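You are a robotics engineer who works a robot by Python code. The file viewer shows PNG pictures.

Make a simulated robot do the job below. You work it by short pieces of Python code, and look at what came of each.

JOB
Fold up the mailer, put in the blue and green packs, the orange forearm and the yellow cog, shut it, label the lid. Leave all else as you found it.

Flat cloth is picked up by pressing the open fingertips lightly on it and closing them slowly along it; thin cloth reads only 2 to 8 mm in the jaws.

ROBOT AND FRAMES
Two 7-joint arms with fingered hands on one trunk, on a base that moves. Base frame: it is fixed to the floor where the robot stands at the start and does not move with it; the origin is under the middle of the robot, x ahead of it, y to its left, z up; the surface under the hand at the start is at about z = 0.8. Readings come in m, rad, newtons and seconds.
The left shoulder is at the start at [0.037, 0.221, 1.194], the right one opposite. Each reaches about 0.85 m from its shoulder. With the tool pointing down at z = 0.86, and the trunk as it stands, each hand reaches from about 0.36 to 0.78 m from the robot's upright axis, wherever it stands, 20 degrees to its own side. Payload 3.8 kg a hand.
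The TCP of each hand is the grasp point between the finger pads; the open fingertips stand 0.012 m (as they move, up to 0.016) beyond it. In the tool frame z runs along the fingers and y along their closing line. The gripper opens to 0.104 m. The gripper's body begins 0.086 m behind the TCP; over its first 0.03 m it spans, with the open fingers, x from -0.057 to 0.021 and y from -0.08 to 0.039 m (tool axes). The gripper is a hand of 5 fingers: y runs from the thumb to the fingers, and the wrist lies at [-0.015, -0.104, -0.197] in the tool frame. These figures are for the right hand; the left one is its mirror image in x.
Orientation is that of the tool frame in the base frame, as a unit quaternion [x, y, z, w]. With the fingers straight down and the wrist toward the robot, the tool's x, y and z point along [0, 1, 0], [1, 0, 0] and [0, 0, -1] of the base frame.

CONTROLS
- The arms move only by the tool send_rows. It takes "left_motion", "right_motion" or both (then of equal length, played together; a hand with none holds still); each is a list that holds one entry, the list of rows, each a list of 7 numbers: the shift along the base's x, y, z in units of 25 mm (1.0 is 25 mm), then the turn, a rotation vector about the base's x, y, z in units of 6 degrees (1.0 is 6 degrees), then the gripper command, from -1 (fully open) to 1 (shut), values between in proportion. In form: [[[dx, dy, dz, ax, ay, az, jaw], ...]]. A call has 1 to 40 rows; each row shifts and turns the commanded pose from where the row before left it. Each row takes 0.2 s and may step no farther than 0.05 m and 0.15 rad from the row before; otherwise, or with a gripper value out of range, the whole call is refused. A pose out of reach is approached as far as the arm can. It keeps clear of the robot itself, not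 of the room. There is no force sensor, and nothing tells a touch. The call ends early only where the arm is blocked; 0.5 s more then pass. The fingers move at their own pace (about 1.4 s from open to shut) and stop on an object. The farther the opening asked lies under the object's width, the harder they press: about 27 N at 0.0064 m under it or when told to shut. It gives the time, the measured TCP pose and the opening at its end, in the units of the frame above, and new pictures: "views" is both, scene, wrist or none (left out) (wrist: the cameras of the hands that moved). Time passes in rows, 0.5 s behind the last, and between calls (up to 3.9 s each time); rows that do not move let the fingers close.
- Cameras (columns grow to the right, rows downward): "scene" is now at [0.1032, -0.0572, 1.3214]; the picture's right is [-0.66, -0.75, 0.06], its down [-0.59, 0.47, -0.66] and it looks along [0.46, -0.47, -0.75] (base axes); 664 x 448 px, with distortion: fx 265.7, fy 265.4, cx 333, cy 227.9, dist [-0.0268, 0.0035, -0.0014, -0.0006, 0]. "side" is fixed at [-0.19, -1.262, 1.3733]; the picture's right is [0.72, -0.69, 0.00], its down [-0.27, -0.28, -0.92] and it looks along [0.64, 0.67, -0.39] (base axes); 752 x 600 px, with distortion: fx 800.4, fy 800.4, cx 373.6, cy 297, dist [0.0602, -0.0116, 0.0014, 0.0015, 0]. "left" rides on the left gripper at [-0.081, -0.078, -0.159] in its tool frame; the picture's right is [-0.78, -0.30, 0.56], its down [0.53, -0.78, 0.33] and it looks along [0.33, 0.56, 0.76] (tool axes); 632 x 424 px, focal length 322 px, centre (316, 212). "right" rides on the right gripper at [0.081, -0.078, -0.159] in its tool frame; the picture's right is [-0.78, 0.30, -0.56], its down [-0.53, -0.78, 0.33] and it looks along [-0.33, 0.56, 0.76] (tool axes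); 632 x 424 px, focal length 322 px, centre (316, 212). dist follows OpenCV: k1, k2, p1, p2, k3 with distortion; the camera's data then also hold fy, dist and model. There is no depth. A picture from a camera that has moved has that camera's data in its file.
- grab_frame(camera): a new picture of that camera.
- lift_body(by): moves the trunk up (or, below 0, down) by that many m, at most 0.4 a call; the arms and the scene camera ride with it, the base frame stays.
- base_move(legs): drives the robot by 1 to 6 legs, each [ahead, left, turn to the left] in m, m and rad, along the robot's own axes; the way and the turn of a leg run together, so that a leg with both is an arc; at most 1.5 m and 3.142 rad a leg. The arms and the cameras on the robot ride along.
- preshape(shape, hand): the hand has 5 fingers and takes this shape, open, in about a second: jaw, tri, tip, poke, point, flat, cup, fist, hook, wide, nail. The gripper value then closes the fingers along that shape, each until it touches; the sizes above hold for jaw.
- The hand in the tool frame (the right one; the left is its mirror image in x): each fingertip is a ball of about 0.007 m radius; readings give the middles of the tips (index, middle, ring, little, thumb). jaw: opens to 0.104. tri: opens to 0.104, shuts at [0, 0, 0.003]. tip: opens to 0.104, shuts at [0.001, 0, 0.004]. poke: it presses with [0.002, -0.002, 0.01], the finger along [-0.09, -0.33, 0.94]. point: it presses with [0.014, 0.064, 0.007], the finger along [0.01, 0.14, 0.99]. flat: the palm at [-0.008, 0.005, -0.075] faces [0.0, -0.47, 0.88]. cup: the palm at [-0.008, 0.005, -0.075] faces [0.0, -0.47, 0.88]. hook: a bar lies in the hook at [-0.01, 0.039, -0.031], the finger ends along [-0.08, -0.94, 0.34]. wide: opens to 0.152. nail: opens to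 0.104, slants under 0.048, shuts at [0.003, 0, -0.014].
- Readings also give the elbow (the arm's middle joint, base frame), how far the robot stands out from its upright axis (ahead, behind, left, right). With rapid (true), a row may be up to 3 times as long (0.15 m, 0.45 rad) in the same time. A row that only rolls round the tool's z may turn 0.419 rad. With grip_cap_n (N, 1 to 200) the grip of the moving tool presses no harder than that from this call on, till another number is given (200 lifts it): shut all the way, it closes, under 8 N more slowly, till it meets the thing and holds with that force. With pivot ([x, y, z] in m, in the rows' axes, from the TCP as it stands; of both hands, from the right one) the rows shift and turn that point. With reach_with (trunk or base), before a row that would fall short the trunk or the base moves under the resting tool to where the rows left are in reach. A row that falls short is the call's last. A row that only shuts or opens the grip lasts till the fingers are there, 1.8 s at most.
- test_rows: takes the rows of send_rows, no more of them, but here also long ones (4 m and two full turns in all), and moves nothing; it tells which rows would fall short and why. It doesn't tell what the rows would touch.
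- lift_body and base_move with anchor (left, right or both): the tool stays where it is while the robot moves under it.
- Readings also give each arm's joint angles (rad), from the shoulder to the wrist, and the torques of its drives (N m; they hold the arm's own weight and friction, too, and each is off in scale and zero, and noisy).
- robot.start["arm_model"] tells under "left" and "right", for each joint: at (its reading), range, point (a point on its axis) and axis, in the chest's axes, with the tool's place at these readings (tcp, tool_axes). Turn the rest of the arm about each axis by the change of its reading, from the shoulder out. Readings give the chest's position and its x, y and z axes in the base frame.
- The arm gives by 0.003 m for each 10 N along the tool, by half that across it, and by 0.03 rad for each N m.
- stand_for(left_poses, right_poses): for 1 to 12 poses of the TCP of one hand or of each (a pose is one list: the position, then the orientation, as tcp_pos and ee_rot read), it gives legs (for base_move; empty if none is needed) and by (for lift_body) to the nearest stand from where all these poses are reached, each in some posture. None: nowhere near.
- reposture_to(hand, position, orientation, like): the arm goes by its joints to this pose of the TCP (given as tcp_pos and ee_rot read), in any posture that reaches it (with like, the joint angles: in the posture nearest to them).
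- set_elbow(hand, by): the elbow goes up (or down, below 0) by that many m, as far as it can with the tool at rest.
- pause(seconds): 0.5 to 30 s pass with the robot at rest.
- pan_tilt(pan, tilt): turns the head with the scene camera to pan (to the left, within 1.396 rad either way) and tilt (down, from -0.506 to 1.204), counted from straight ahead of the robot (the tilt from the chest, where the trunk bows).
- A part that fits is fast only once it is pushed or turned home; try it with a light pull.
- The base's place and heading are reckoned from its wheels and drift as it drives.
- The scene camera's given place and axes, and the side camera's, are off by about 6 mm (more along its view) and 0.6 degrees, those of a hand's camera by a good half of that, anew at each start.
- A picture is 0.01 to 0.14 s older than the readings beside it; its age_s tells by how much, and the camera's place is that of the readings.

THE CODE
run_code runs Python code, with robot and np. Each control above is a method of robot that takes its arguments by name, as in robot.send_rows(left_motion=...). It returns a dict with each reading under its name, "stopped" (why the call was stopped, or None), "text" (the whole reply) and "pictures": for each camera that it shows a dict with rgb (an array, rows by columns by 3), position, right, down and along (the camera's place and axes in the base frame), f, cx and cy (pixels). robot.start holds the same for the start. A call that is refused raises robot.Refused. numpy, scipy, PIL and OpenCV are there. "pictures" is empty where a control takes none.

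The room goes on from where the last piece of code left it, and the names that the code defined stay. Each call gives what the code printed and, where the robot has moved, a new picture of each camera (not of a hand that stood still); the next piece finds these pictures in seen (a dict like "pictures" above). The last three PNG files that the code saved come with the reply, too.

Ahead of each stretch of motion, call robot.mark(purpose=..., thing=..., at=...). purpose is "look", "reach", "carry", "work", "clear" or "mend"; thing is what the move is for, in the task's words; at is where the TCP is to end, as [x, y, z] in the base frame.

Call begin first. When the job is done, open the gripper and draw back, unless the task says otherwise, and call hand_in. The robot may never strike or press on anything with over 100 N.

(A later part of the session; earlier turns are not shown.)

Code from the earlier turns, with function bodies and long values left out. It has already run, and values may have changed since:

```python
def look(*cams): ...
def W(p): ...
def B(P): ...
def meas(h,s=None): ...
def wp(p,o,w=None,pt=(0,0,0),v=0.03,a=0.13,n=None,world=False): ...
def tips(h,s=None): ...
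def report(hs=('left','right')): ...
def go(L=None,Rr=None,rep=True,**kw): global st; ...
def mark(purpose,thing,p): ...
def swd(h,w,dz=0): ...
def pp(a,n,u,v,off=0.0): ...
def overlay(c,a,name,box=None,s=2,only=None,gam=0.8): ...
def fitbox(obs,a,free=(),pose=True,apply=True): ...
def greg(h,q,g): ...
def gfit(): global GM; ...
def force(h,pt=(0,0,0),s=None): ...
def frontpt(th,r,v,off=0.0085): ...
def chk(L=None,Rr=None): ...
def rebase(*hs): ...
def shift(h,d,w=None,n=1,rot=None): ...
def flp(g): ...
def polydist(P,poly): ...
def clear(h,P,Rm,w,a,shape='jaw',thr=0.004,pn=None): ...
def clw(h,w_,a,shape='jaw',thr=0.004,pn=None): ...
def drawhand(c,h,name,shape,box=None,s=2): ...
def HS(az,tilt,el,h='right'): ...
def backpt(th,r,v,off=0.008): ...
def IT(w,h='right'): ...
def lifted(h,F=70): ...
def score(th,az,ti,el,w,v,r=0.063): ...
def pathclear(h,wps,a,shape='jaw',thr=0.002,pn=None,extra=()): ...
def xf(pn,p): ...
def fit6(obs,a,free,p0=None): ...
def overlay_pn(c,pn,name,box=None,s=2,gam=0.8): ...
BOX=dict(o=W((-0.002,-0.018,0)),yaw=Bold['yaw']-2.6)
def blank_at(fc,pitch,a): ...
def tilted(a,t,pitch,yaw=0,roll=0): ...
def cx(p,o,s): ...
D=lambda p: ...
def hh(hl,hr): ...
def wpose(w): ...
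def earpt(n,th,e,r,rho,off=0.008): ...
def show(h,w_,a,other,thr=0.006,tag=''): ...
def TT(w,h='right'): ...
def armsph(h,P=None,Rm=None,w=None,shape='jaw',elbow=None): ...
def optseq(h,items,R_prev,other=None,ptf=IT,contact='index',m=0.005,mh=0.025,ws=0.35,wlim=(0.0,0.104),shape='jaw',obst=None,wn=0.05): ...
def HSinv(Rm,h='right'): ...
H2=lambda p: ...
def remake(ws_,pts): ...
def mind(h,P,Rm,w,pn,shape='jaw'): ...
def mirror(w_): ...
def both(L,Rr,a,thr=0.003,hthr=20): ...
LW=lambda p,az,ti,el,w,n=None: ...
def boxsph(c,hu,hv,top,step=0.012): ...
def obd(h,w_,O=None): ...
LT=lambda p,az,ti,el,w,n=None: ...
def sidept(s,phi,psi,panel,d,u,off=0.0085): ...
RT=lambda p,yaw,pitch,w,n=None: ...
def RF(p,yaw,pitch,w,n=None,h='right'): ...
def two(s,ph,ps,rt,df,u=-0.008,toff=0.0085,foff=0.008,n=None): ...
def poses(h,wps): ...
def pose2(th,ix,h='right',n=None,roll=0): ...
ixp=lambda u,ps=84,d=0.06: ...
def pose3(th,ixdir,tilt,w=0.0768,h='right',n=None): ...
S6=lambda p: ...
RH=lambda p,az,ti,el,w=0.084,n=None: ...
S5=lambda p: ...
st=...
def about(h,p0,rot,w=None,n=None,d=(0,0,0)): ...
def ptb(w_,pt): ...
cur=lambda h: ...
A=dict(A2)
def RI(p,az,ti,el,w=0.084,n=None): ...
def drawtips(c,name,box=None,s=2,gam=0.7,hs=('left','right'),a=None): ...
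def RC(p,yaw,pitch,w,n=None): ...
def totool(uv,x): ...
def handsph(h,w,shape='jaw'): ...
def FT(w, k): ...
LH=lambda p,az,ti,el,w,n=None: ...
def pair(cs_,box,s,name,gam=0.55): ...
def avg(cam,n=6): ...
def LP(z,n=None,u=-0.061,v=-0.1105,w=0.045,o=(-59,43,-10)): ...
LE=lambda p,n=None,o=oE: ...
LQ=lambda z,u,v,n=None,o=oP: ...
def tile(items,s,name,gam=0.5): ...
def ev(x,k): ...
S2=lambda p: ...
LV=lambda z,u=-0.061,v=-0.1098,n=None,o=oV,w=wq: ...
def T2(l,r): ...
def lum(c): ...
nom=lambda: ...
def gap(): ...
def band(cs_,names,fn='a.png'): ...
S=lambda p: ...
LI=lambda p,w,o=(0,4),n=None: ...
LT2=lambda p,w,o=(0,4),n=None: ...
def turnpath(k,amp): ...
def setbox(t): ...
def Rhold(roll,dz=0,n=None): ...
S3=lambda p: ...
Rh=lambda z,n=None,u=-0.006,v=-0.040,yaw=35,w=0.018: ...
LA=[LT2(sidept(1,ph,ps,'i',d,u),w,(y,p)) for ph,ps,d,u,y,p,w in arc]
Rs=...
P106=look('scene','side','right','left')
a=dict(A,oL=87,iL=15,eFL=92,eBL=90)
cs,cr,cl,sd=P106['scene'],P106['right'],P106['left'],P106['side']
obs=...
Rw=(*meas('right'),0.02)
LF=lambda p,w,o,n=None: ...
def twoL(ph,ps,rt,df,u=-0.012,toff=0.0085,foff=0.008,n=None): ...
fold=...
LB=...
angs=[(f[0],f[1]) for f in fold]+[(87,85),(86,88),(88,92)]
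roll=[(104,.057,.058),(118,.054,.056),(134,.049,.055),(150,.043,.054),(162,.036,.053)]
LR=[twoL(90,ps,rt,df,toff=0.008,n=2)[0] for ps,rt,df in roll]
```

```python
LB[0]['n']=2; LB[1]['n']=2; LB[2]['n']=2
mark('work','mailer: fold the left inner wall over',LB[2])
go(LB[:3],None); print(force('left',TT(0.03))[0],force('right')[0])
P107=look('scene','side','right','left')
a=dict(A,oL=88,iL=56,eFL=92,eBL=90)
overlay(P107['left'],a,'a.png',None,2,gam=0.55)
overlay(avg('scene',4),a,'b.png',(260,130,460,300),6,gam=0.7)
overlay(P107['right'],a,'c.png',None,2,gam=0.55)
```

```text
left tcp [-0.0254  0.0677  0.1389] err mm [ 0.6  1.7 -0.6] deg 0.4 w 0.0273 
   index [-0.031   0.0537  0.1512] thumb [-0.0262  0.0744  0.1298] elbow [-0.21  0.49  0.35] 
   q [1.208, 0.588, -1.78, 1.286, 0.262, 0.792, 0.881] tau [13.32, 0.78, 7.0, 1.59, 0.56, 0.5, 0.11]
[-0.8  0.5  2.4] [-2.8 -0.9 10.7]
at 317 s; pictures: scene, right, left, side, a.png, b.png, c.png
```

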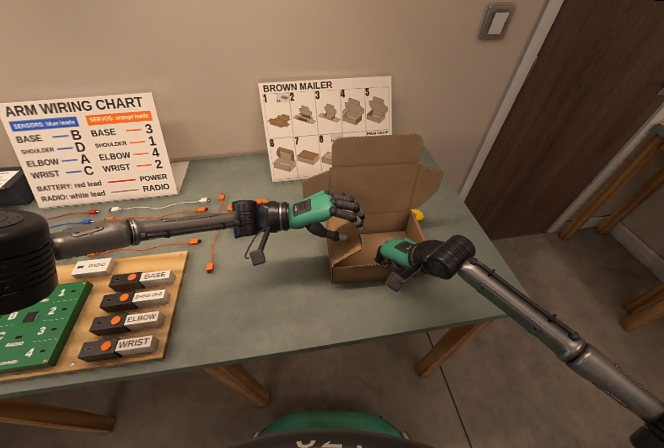

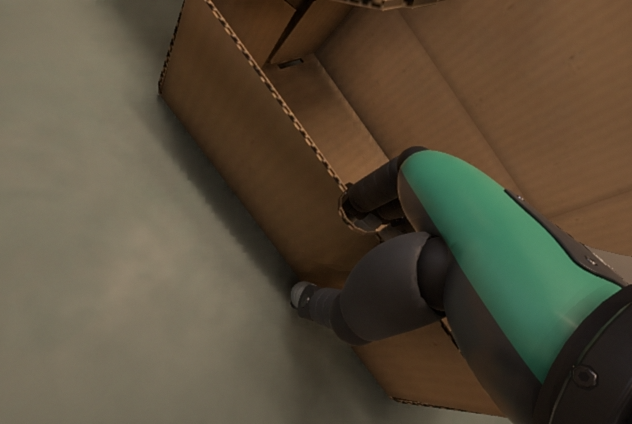

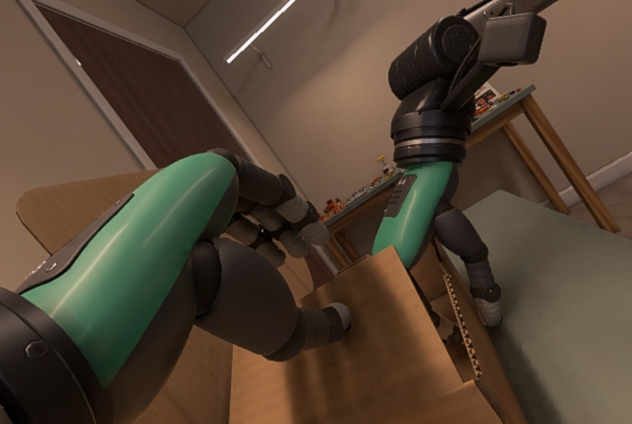

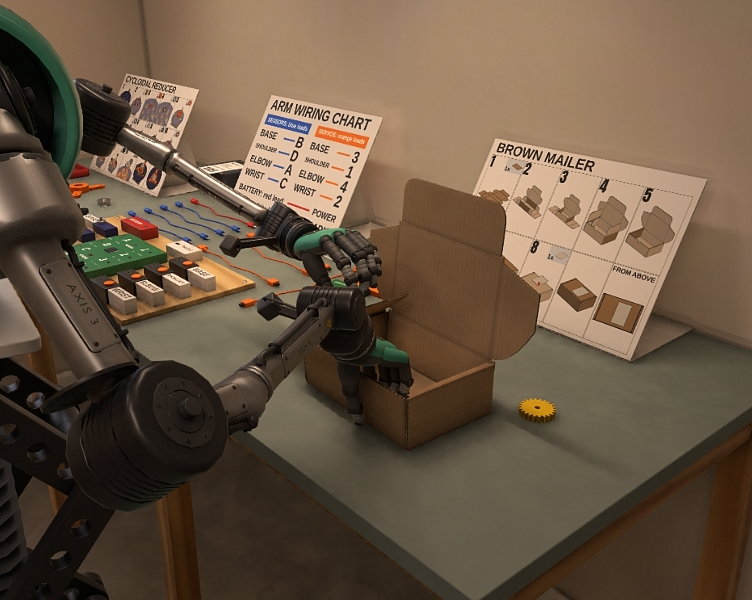

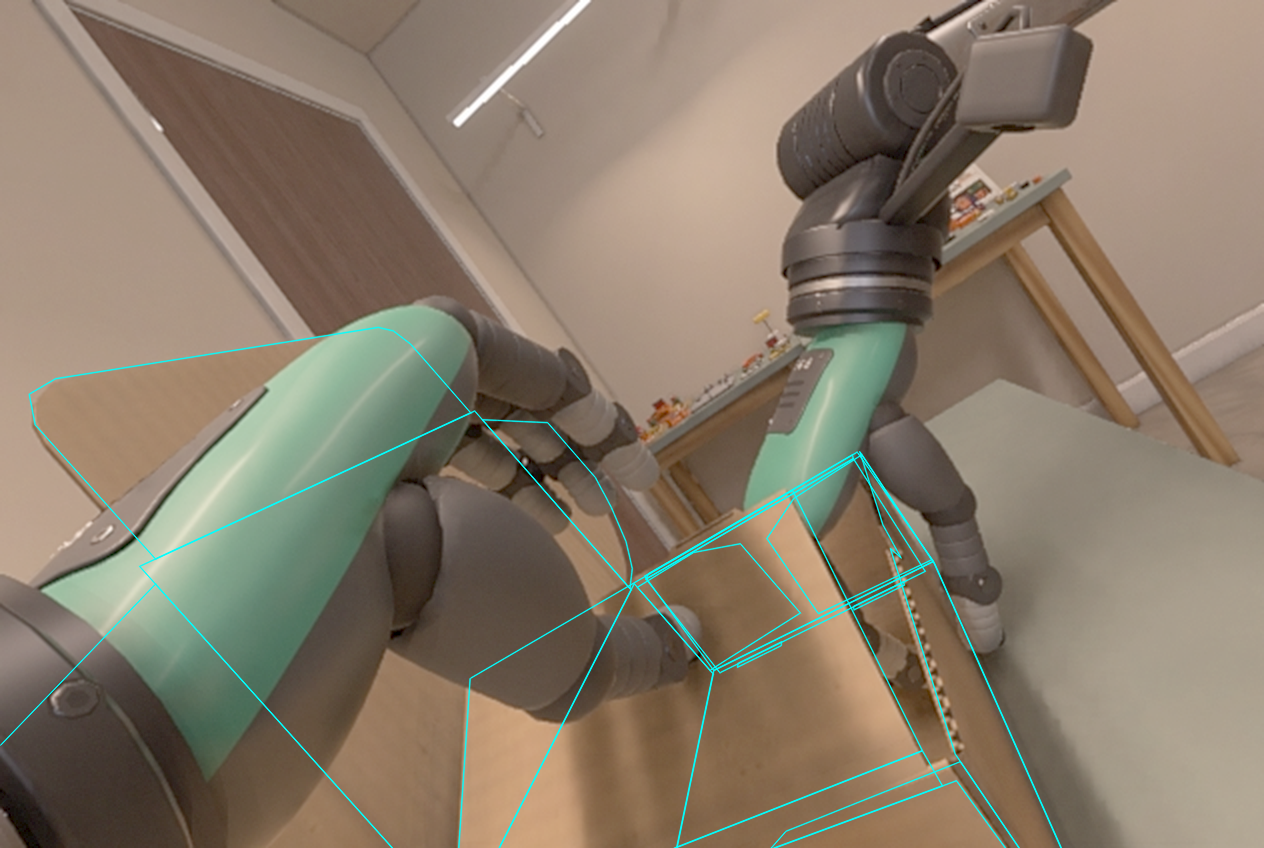

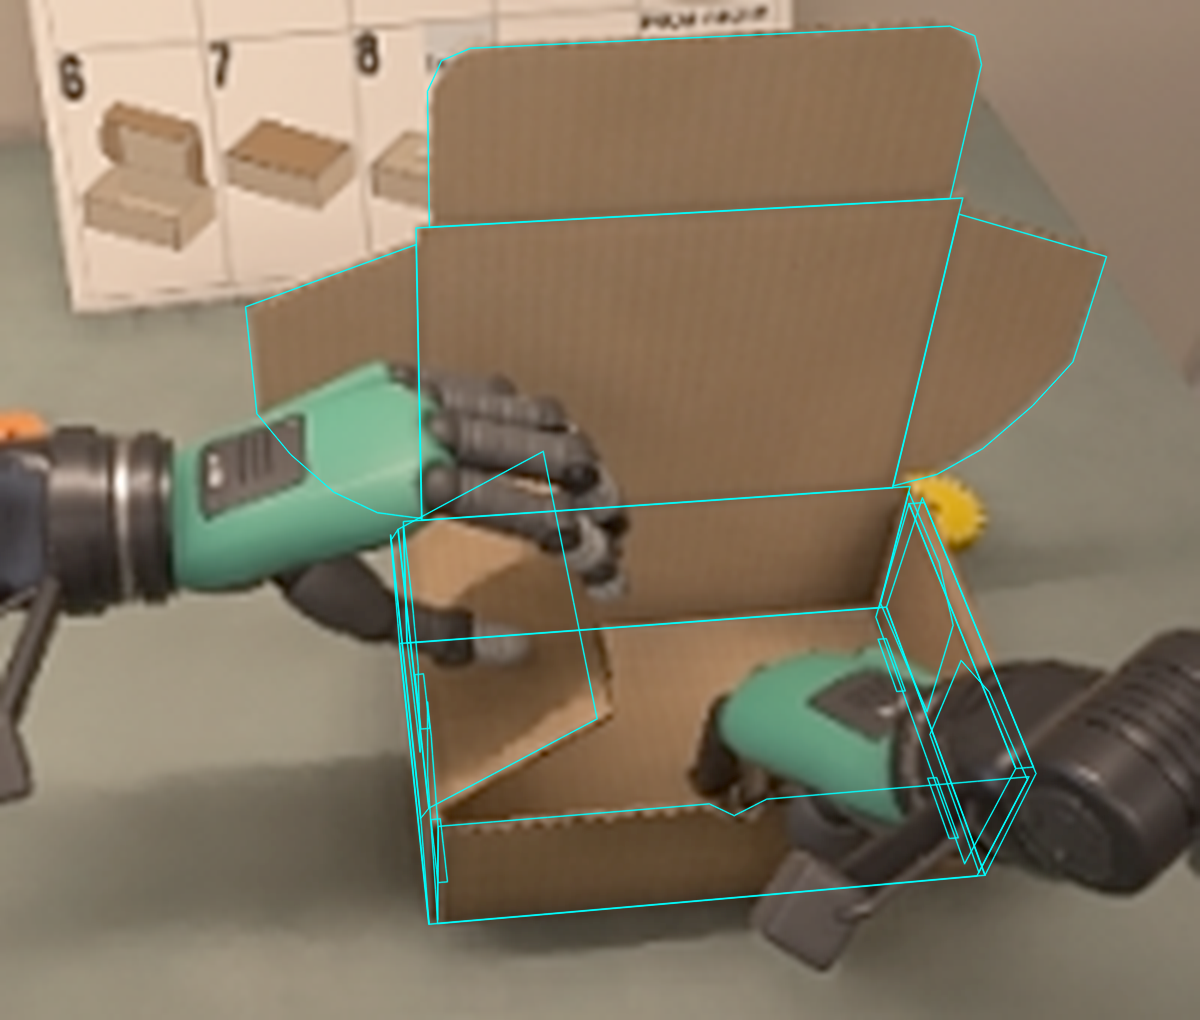

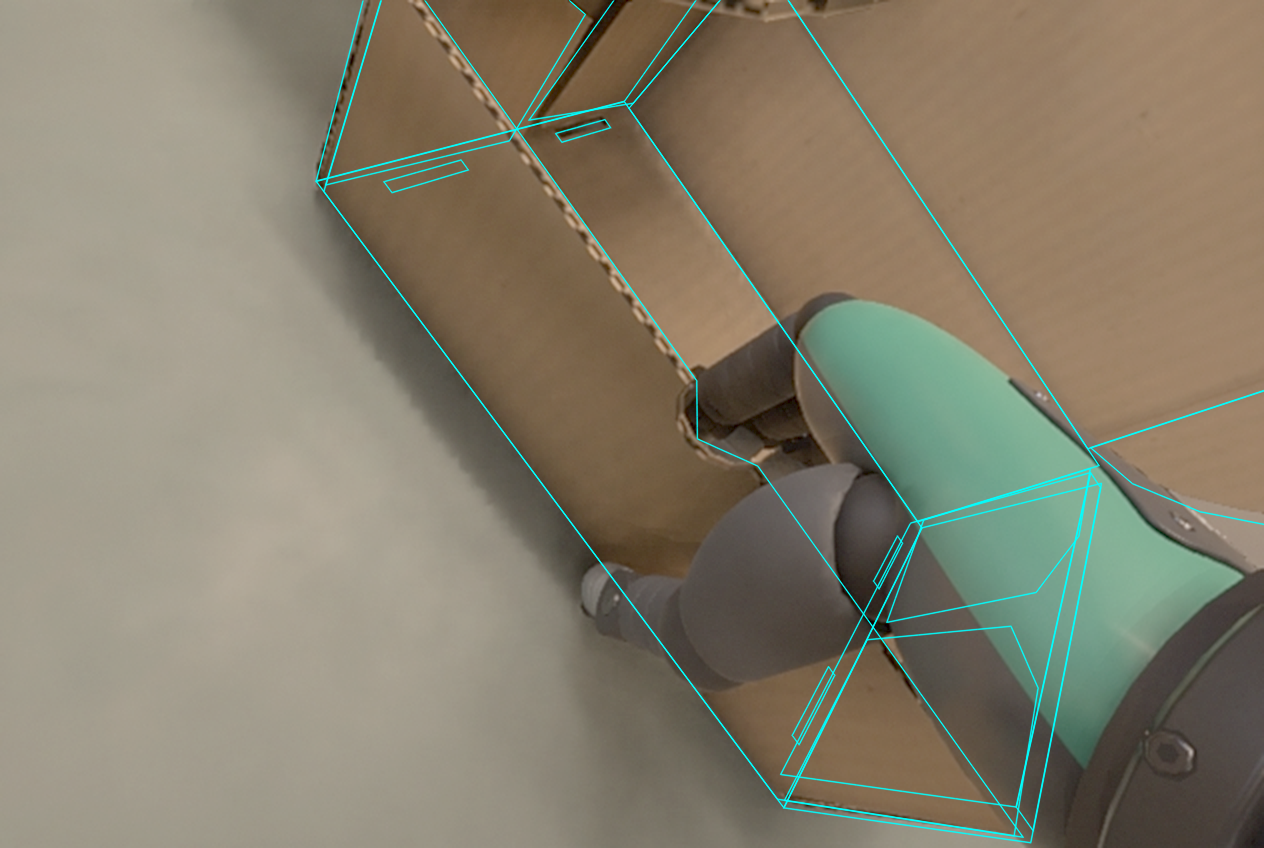

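```python
print(st['left_fingertips'])
LB[3]['n']=3; LB[4]['n']=2
mark('work','mailer: fold the left inner wall over',LB[-1])
go(LB[3:]+[1],None); print(force('left',TT(0.03))[0],force('right')[0]); print(tips('left'))
P108=look('scene','side','right','left')
a=dict(A,oL=88,iL=92,eFL=92,eBL=90)
drawtips(P108['left'],'a.png',None,2,gam=0.55,a=a,hs=('left',))
overlay(avg('scene',4),a,'b.png',(260,130,460,300),6,gam=0.7)
overlay(P108['right'],a,'c.png',None,2,gam=0.55)
```

```text
[[-0.0056, 0.0184, 0.003], [0.0116, 0.0215, 0.0029], [0.0265, 0.024, 0.0001], [0.0417, 0.0262, -0.013], [-0.0008, -0.0113, 0.0006]]
left tcp [-0.0128  0.0935  0.0787] err mm [-0.8  0.5  0.8] deg 0.3 w 0.0637 
   index [-0.0187  0.0566  0.0892] thumb [-0.013   0.1275  0.062 ] elbow [-0.18  0.46  0.41] 
   q [1.515, 0.473, -2.15, 1.304, 0.051, 0.538, 1.239] tau [14.64, 0.21, 6.79, 0.13, 0.42, 0.39, 0.14]
[-0.2  0.5  1.9] [ 2.   1.9 11. ]
[[-0.0187  0.0566  0.0892]
 [-0.0015  0.0545  0.0896]
 [ 0.0145  0.0591  0.0928]
 [ 0.0293  0.0598  0.1054]
 [-0.013   0.1275  0.062 ]]
at 320 s; pictures: scene, left, side, a.png, b.png, c.png
```

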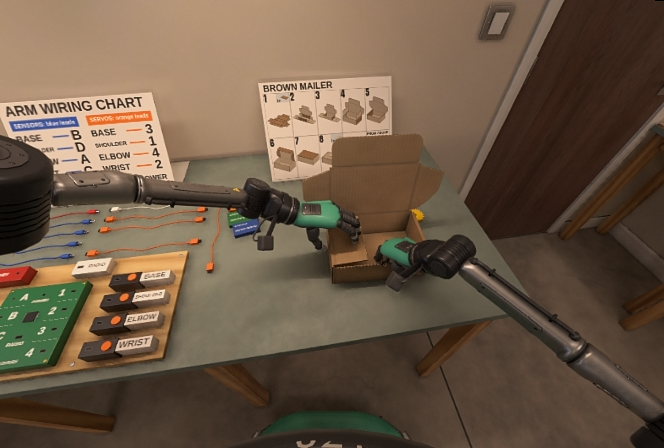

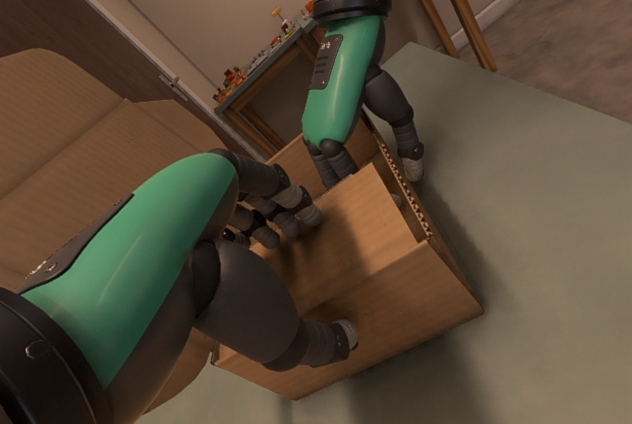

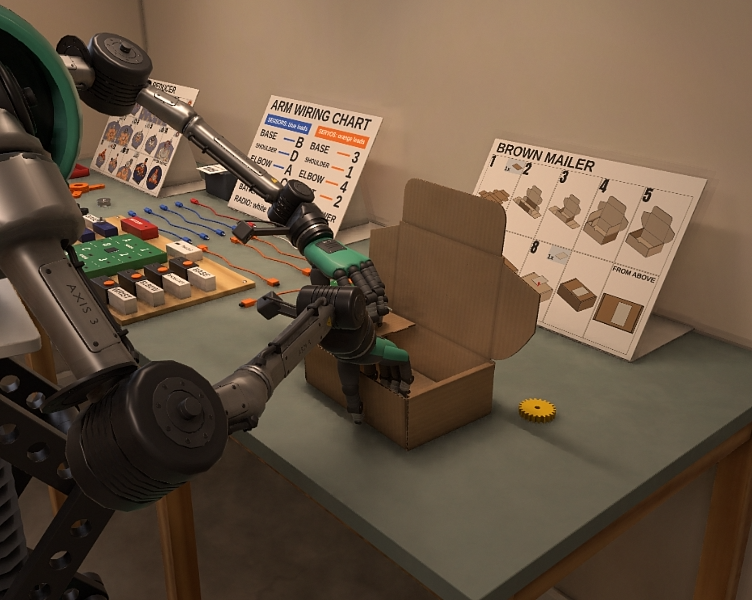

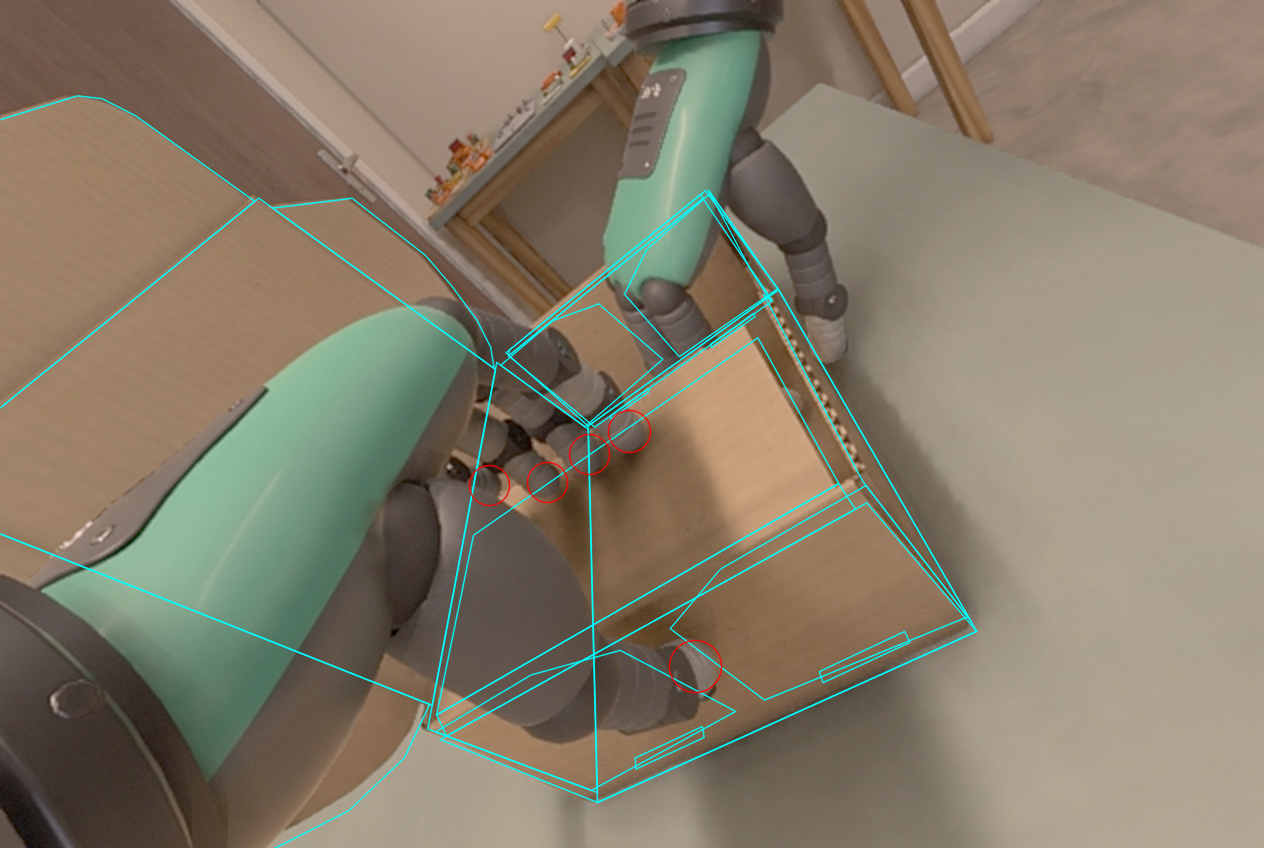

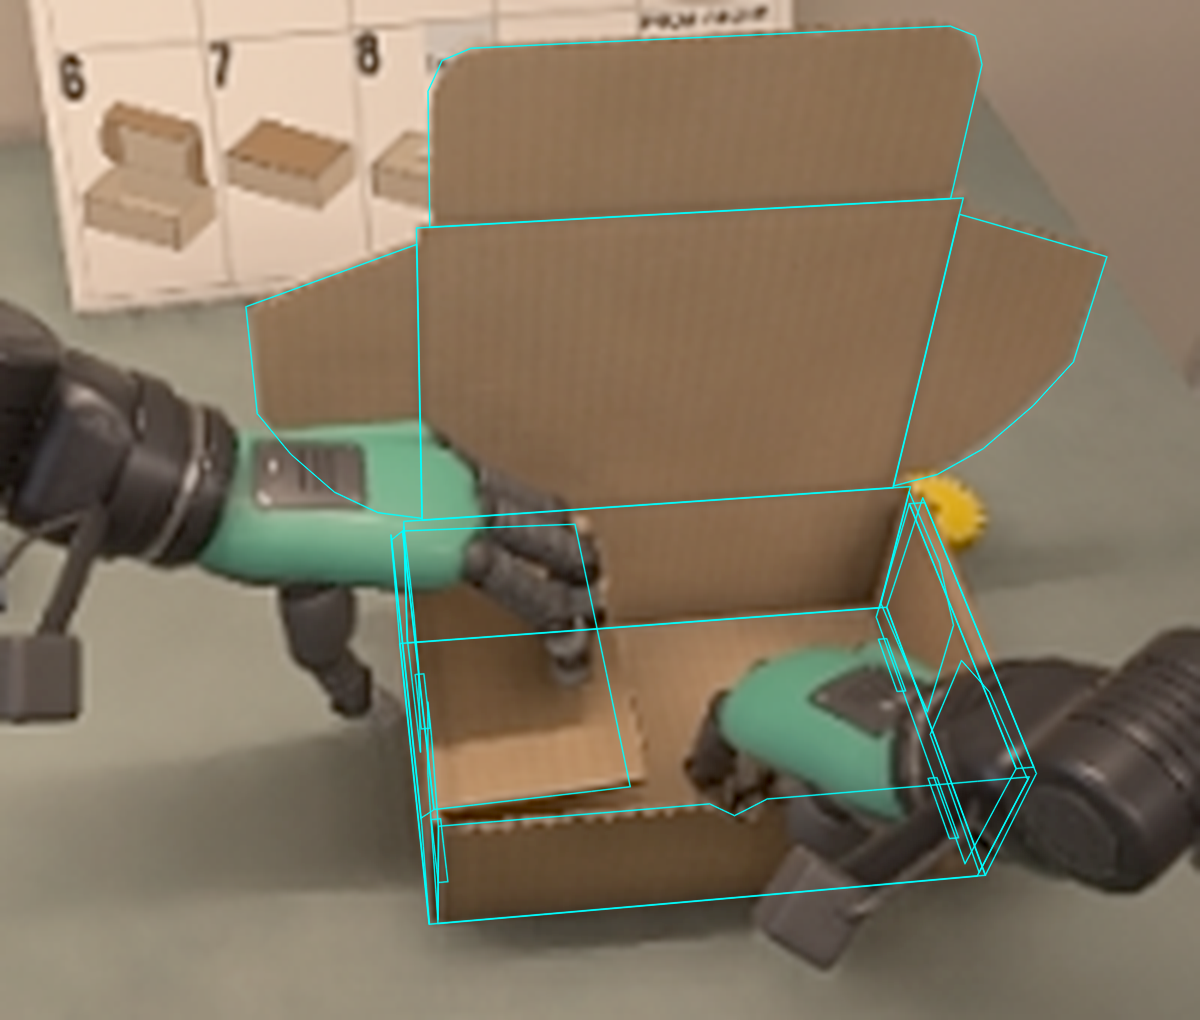

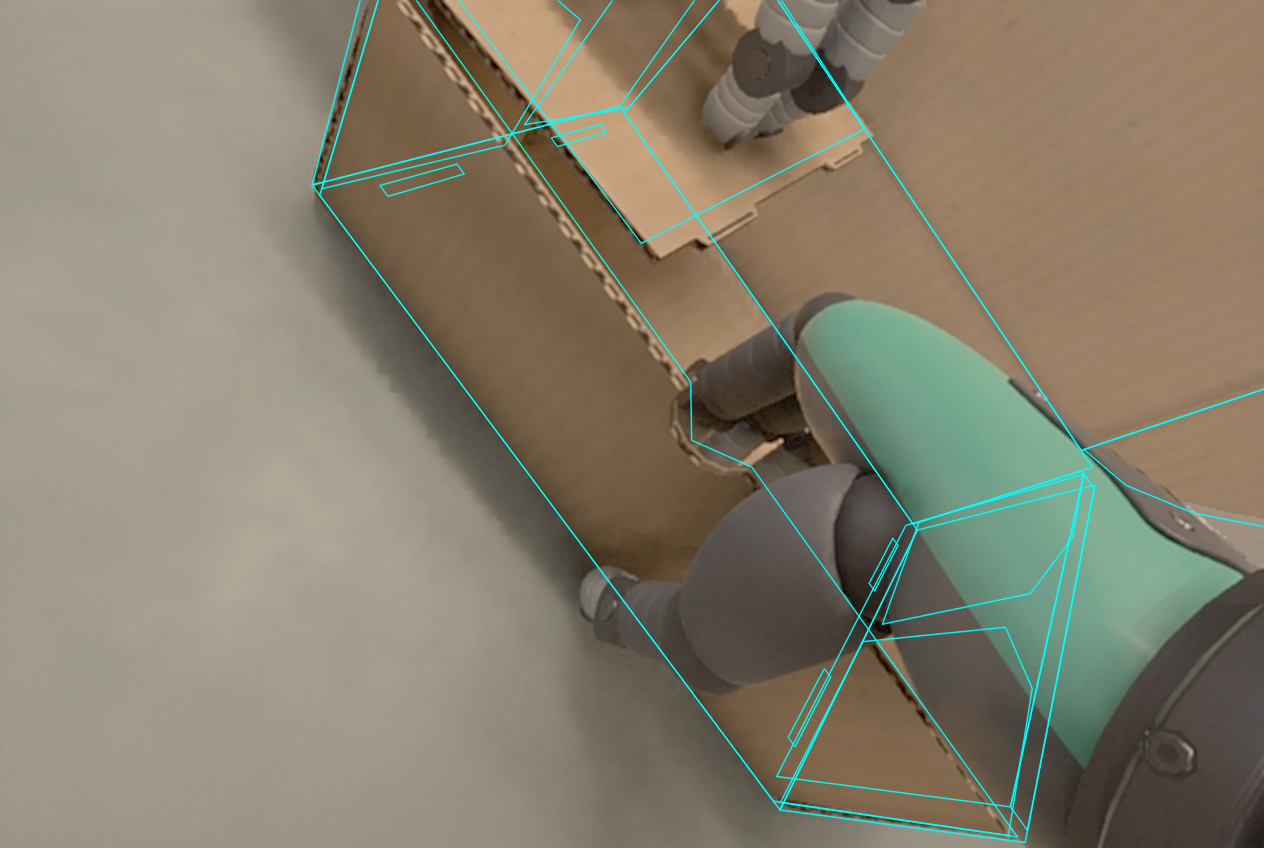

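```python
BOX['o']=W((-0.0005,-0.002,0)); BOX['o'][2]=0.8014
us=[-0.010,-0.008,-0.006,-0.004,-0.002]
LR=[twoL(90,ps,rt,df,u=u,toff=0.0082,n=2)[0] for (ps,rt,df),u in zip(roll,us)]
mark('work','mailer: roll the left inner wall down',LR[-1])
go(LR[:3],None,rep=False); fl=force('left',TT(0.03))[0]; print(fl,force('right')[0],tips('left')[[0,1,4]],ptb(LR[2],IT(wpose(LR[2])[2],'left')))
if np.linalg.norm(fl)<12:
    go(LR[3:]+[1],None); print(force('left',TT(0.03))[0],force('right')[0]); print(tips('left'))
P109=look('scene','side','right','left')
a=dict(A,oL=90,iL=162,eFL=90,eBL=90)
drawtips(P109['left'],'a.png',None,2,gam=0.55,a=a,hs=('left',))
overlay(avg('scene',4),a,'b.png',(260,130,460,300),6,gam=0.7)
overlay(P109['right'],a,'c.png',None,2,gam=0.55)
```

```text
[-1.7  2.5  4.1] [ 2.9 -0.9 11.9] [[-0.0131  0.0689  0.0482]
 [ 0.0038  0.0652  0.0474]
 [-0.0078  0.1232  0.0524]] [-0.012   0.0649  0.0458]
left tcp [-0.0025  0.1059  0.0344] err mm [-0.5  1.8 -1.6] deg 0.4 w 0.0286 
   index [-0.0084  0.0876  0.0276] thumb [-0.0036  0.1216  0.0352] elbow [-0.16  0.35  0.46] 
   q [1.712, 0.061, -2.51, 1.14, -0.349, 0.525, 1.962] tau [17.52, 0.96, 5.06, -3.5, 0.32, -0.74, 0.15]
[-2.5  1.6  0.8] [ 3.8 -0.3 10.9]
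[[-0.0084  0.0876  0.0276]
 [ 0.0078  0.0861  0.0269]
 [ 0.0245  0.0854  0.0308]
 [ 0.0391  0.0832  0.0425]
 [-0.0036  0.1216  0.0352]]
at 323 s; pictures: scene, left, side, a.png, b.png, c.png
```

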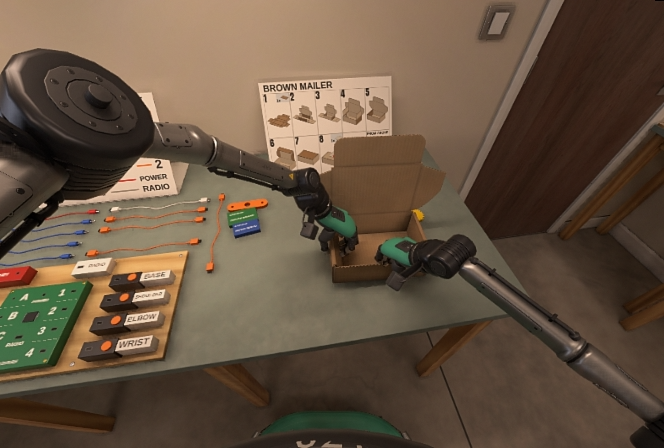

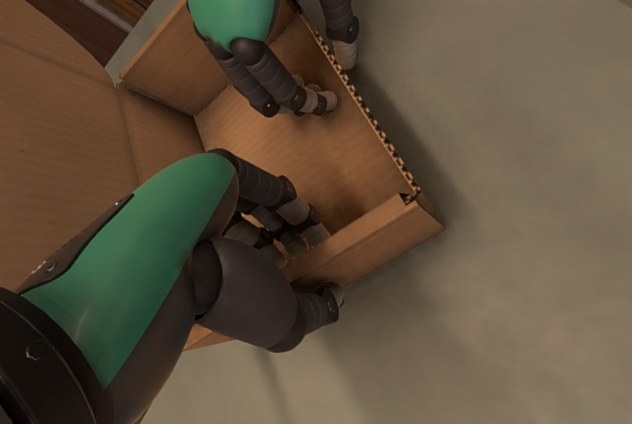

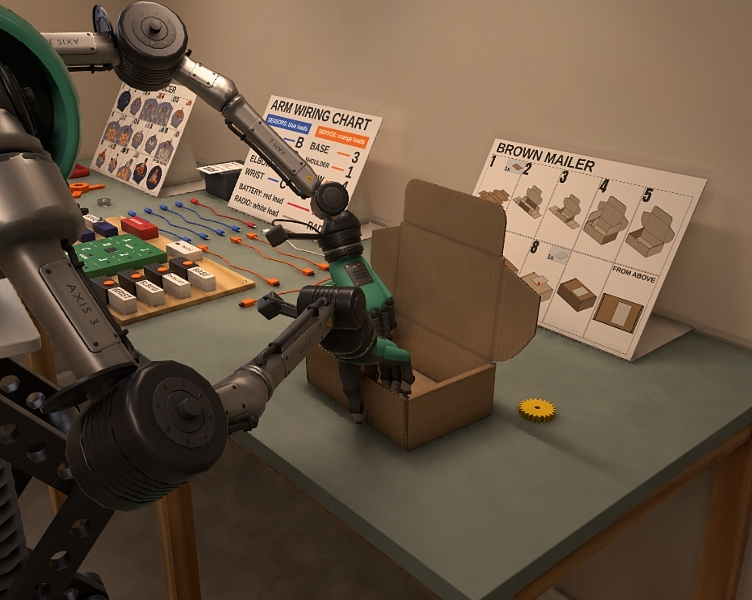

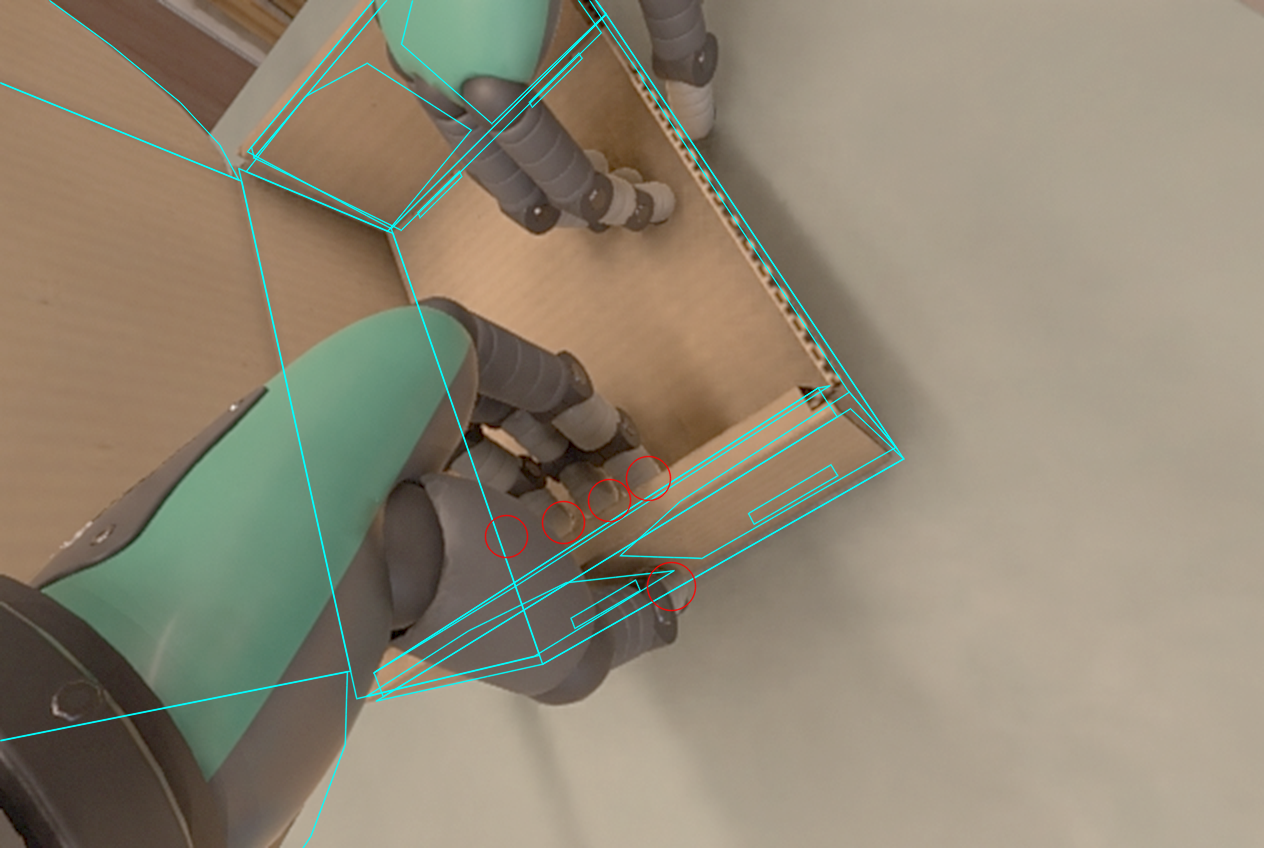

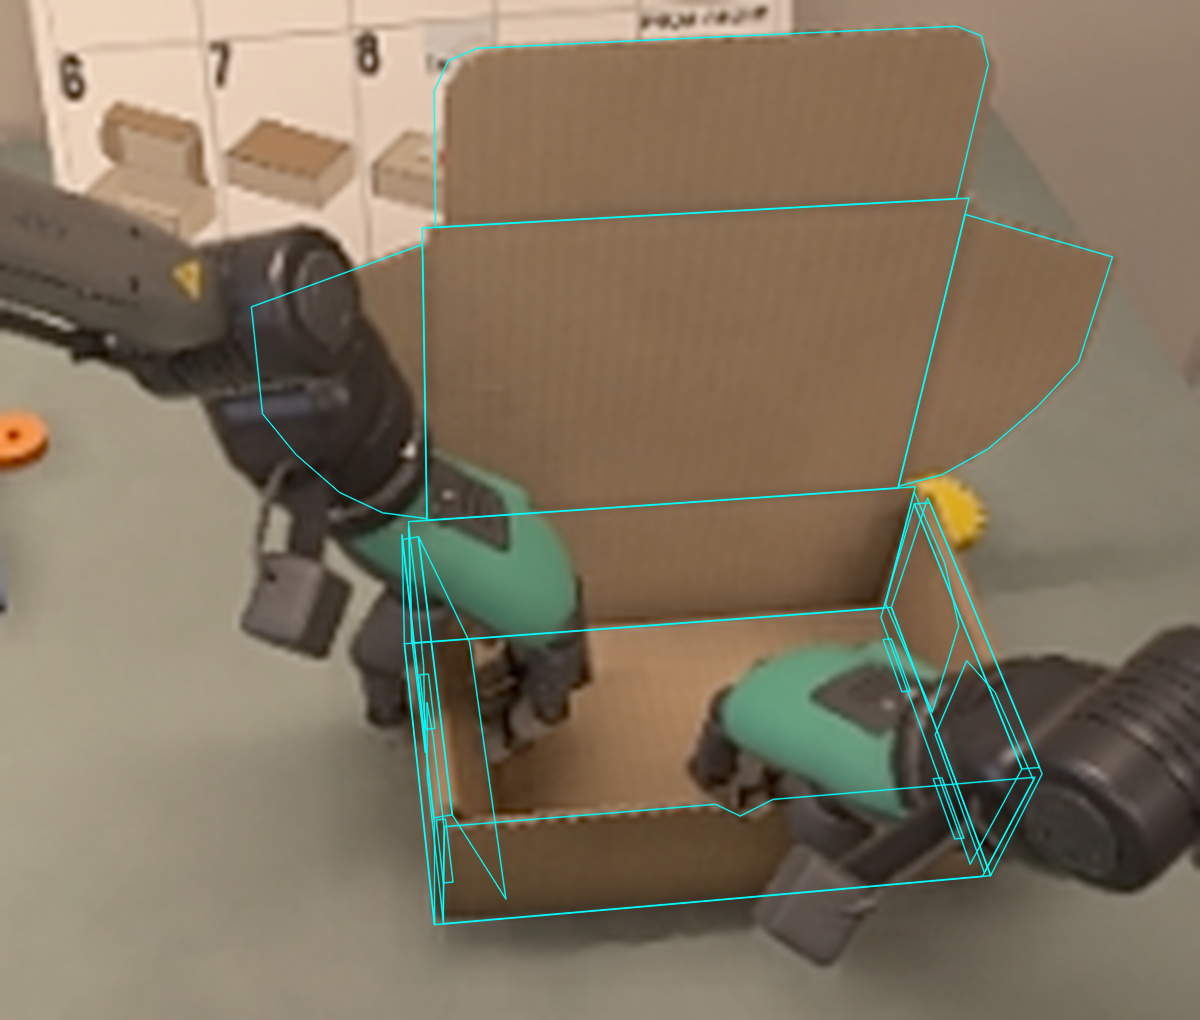

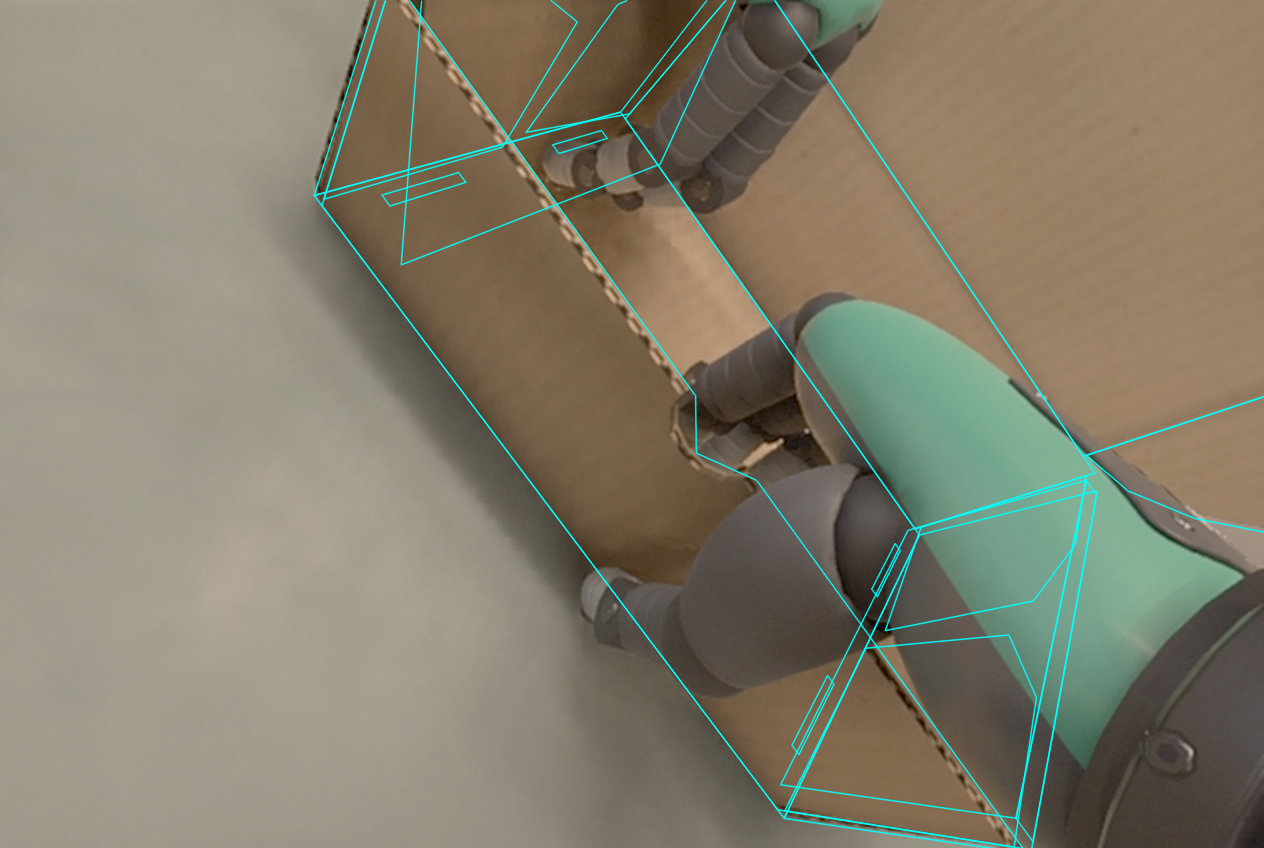

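```python
PM=np.array(FT(0.055,'m'))*[-1,1,1]
RV=lambda z,u=-0.060,v=0.1075,n=None: wp((u,v,z),(24,8,10),0.055,pt=PM,n=n)
Lp=[RC((-0.001,0.1085,0.031),-90,-8,0.015,n=2),RC((0.001,0.111,0.028),-90,-7,0.004,n=2)]
Rs=[4,shift('right',(-0.002,0,0.010),0.04,n=2),1,RC((-0.073,-0.021,0.106),24,3,0.045,n=3),RC((-0.080,0.0,0.122),24,6,0.052,n=1),RV(0.116,-0.064,0.085,n=3),RV(0.100,-0.061,0.1065,n=2)]
A.update(oL=90,iL=180,eFL=90,eBL=90,F=87)
both(Lp,Rs,A,thr=0.002,hthr=16)
print(hh(wpose(Lp[-1])[:2]+(0.0135,),wpose(RV(0.084))),swd('right',Rs[-1]))
if chk(Lp,Rs):
    mark('work','mailer: press the left inner wall out against the ears',Lp[-1]); go(Lp+[1],None,rep=False)
    def gapL(): 
        f=np.array(st['left_fingertips']); return ((f[:3,1]-f[4,1]-0.014)*1000).round(1)
    print(gapL(),force('left')[0],force('right')[0])
    mark('reach','mailer: top of the left inner wall',Rs[-1]); go(None,Rs[1:]); print(gapL(),force('left')[0],force('right')[0],tips('right'))
P110=look('scene','side','right','left')
drawtips(P110['left'],'a.png',(300,100,480,290),5,gam=0.55,a=A,hs=('right',))
drawtips(P110['right'],'b.png',(230,170,420,330),5,gam=0.5,a=A,hs=('right',))
```

```text
0  L {'oL:thumb_tip': -1} R {'table:index_tip': -4, 'table:ring_tip': -1, 'table:middle_tip': -5, 'table:middle': 2, 'table:thumb_tip': -3, 'F:thumb': 0, 'F:thumb_tip': 1}
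1  L {'oL:thumb_tip': -1} R {'table:index_tip': -4, 'table:ring_tip': -1, 'table:middle_tip': -5, 'table:middle': 2, 'table:thumb_tip': -3, 'F:thumb': 0, 'F:thumb_tip': 1}
2  L {'oL:thumb': 1, 'oL:thumb_tip': -2} R {'table:index_tip': -4, 'table:ring_tip': -1, 'table:middle_tip': -5, 'table:middle': 2, 'table:thumb_tip': -3, 'F:thumb': 0, 'F:thumb_tip': 1}
3  L {'eFL:thumb_tip': 2, 'eBL:thumb_tip': 1, 'oL:thumb': 0, 'oL:thumb_tip': -4, 'iL:ring_tip': -1, 'iL:middle_tip': -1, 'iL:little_tip': 1, 'iL:index_tip': -1} R {'table:index_tip': -4, 'table:ring_tip': -1, 'table:middle_tip': -5, 'table:middle': 2, 'table:thumb_tip': -3, 'F:thumb': 0, 'F:thumb_tip': 1}
4  L {'eFL:thumb_tip': 2, 'eBL:thumb_tip': 1, 'oL:thumb': 0, 'oL:thumb_tip': -4, 'iL:ring_tip': -1, 'iL:middle_tip': -1, 'iL:little_tip': 1, 'iL:index_tip': -1} R {'table:middle_tip': 0, 'table:index_tip': 1, 'table:thumb_tip': 2}
5  L {'eFL:thumb_tip': 2, 'eBL:thumb_tip': 1, 'oL:thumb': 0, 'oL:thumb_tip': -4, 'iL:ring_tip': -1, 'iL:middle_tip': -1, 'iL:little_tip': 1, 'iL:index_tip': -1} R {}
6  L {'eFL:thumb_tip': 2, 'eBL:thumb_tip': 1, 'oL:thumb': 0, 'oL:thumb_tip': -4, 'iL:ring_tip': -1, 'iL:middle_tip': -1, 'iL:little_tip': 1, 'iL:index_tip': -1} R {}
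7  L {'eFL:thumb_tip': 2, 'eBL:thumb_tip': 1, 'oL:thumb': 0, 'oL:thumb_tip': -4, 'iL:ring_tip': -1, 'iL:middle_tip': -1, 'iL:little_tip': 1, 'iL:index_tip': -1} R {}
8  L {'eFL:thumb_tip': 2, 'eBL:thumb_tip': 1, 'oL:thumb': 0, 'oL:thumb_tip': -4, 'iL:ring_tip': -1, 'iL:middle_tip': -1, 'iL:little_tip': 1, 'iL:index_tip': -1} R {}
9  L {'eFL:thumb_tip': 2, 'eBL:thumb_tip': 1, 'oL:thumb': 0, 'oL:thumb_tip': -4, 'iL:ring_tip': -1, 'iL:middle_tip': -1, 'iL:little_tip': 1, 'iL:index_tip': -1} R {}
10  L {'eFL:thumb_tip': 2, 'eBL:thumb_tip': 1, 'oL:thumb': 0, 'oL:thumb_tip': -4, 'iL:ring_tip': -1, 'iL:middle_tip': -1, 'iL:little_tip': 1, 'iL:index_tip': -1} R {}
11  L {'eFL:thumb_tip': 2, 'eBL:thumb_tip': 1, 'oL:thumb': 0, 'oL:thumb_tip': -4, 'iL:ring_tip': -1, 'iL:middle_tip': -1, 'iL:little_tip': 1, 'iL:index_tip': -1} R {}
12  L {'eFL:thumb_tip': 2, 'eBL:thumb_tip': 1, 'oL:thumb': 0, 'oL:thumb_tip': -4, 'iL:ring_tip': -1, 'iL:middle_tip': -1, 'iL:little_tip': 1, 'iL:index_tip': -1} R {}
13  L {'eFL:thumb_tip': 2, 'eBL:thumb_tip': 1, 'oL:thumb': 0, 'oL:thumb_tip': -4, 'iL:ring_tip': -1, 'iL:middle_tip': -1, 'iL:little_tip': 1, 'iL:index_tip': -1} R {}
14  L {'eFL:thumb_tip': 2, 'eBL:thumb_tip': 1, 'oL:thumb': 0, 'oL:thumb_tip': -4, 'iL:ring_tip': -1, 'iL:middle_tip': -1, 'iL:little_tip': 1, 'iL:index_tip': -1} R {}
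15  L {'eFL:thumb_tip': 2, 'eBL:thumb_tip': 1, 'oL:thumb': 0, 'oL:thumb_tip': -4, 'iL:ring_tip': -1, 'iL:middle_tip': -1, 'iL:little_tip': 1, 'iL:index_tip': -1} R {}
(11, 'palm0', 'little') 0.36
16 rows: ok
[5.  6.4 7.6] [-5.3  4.5  9.4] [ 6.5 -0.2  8.6]
right tcp [-0.0956  0.1043  0.1003] err mm [ 1.6  2.  -1.2] deg 0.3 w 0.0537 
   index [-0.0661  0.1238  0.1013] thumb [-0.1279  0.0916  0.0927] elbow [-0.44 -0.21  0.21] 
   q [0.257, 0.539, -0.691, 2.091, 0.433, -1.072, 0.436] tau [9.73, 0.59, 2.91, 3.64, -0.1, 1.2, 0.03]
[4.6 5.6 6.4] [-3.9  1.5  9.9] [-2.9 -2.5  2.7] [[-0.0661  0.1238  0.1013]
 [-0.0594  0.1081  0.0997]
 [-0.0524  0.093   0.1001]
 [-0.046   0.0784  0.1104]
 [-0.1279  0.0916  0.0927]]
at 329 s; pictures: scene, right, left, side, a.png, b.png
```

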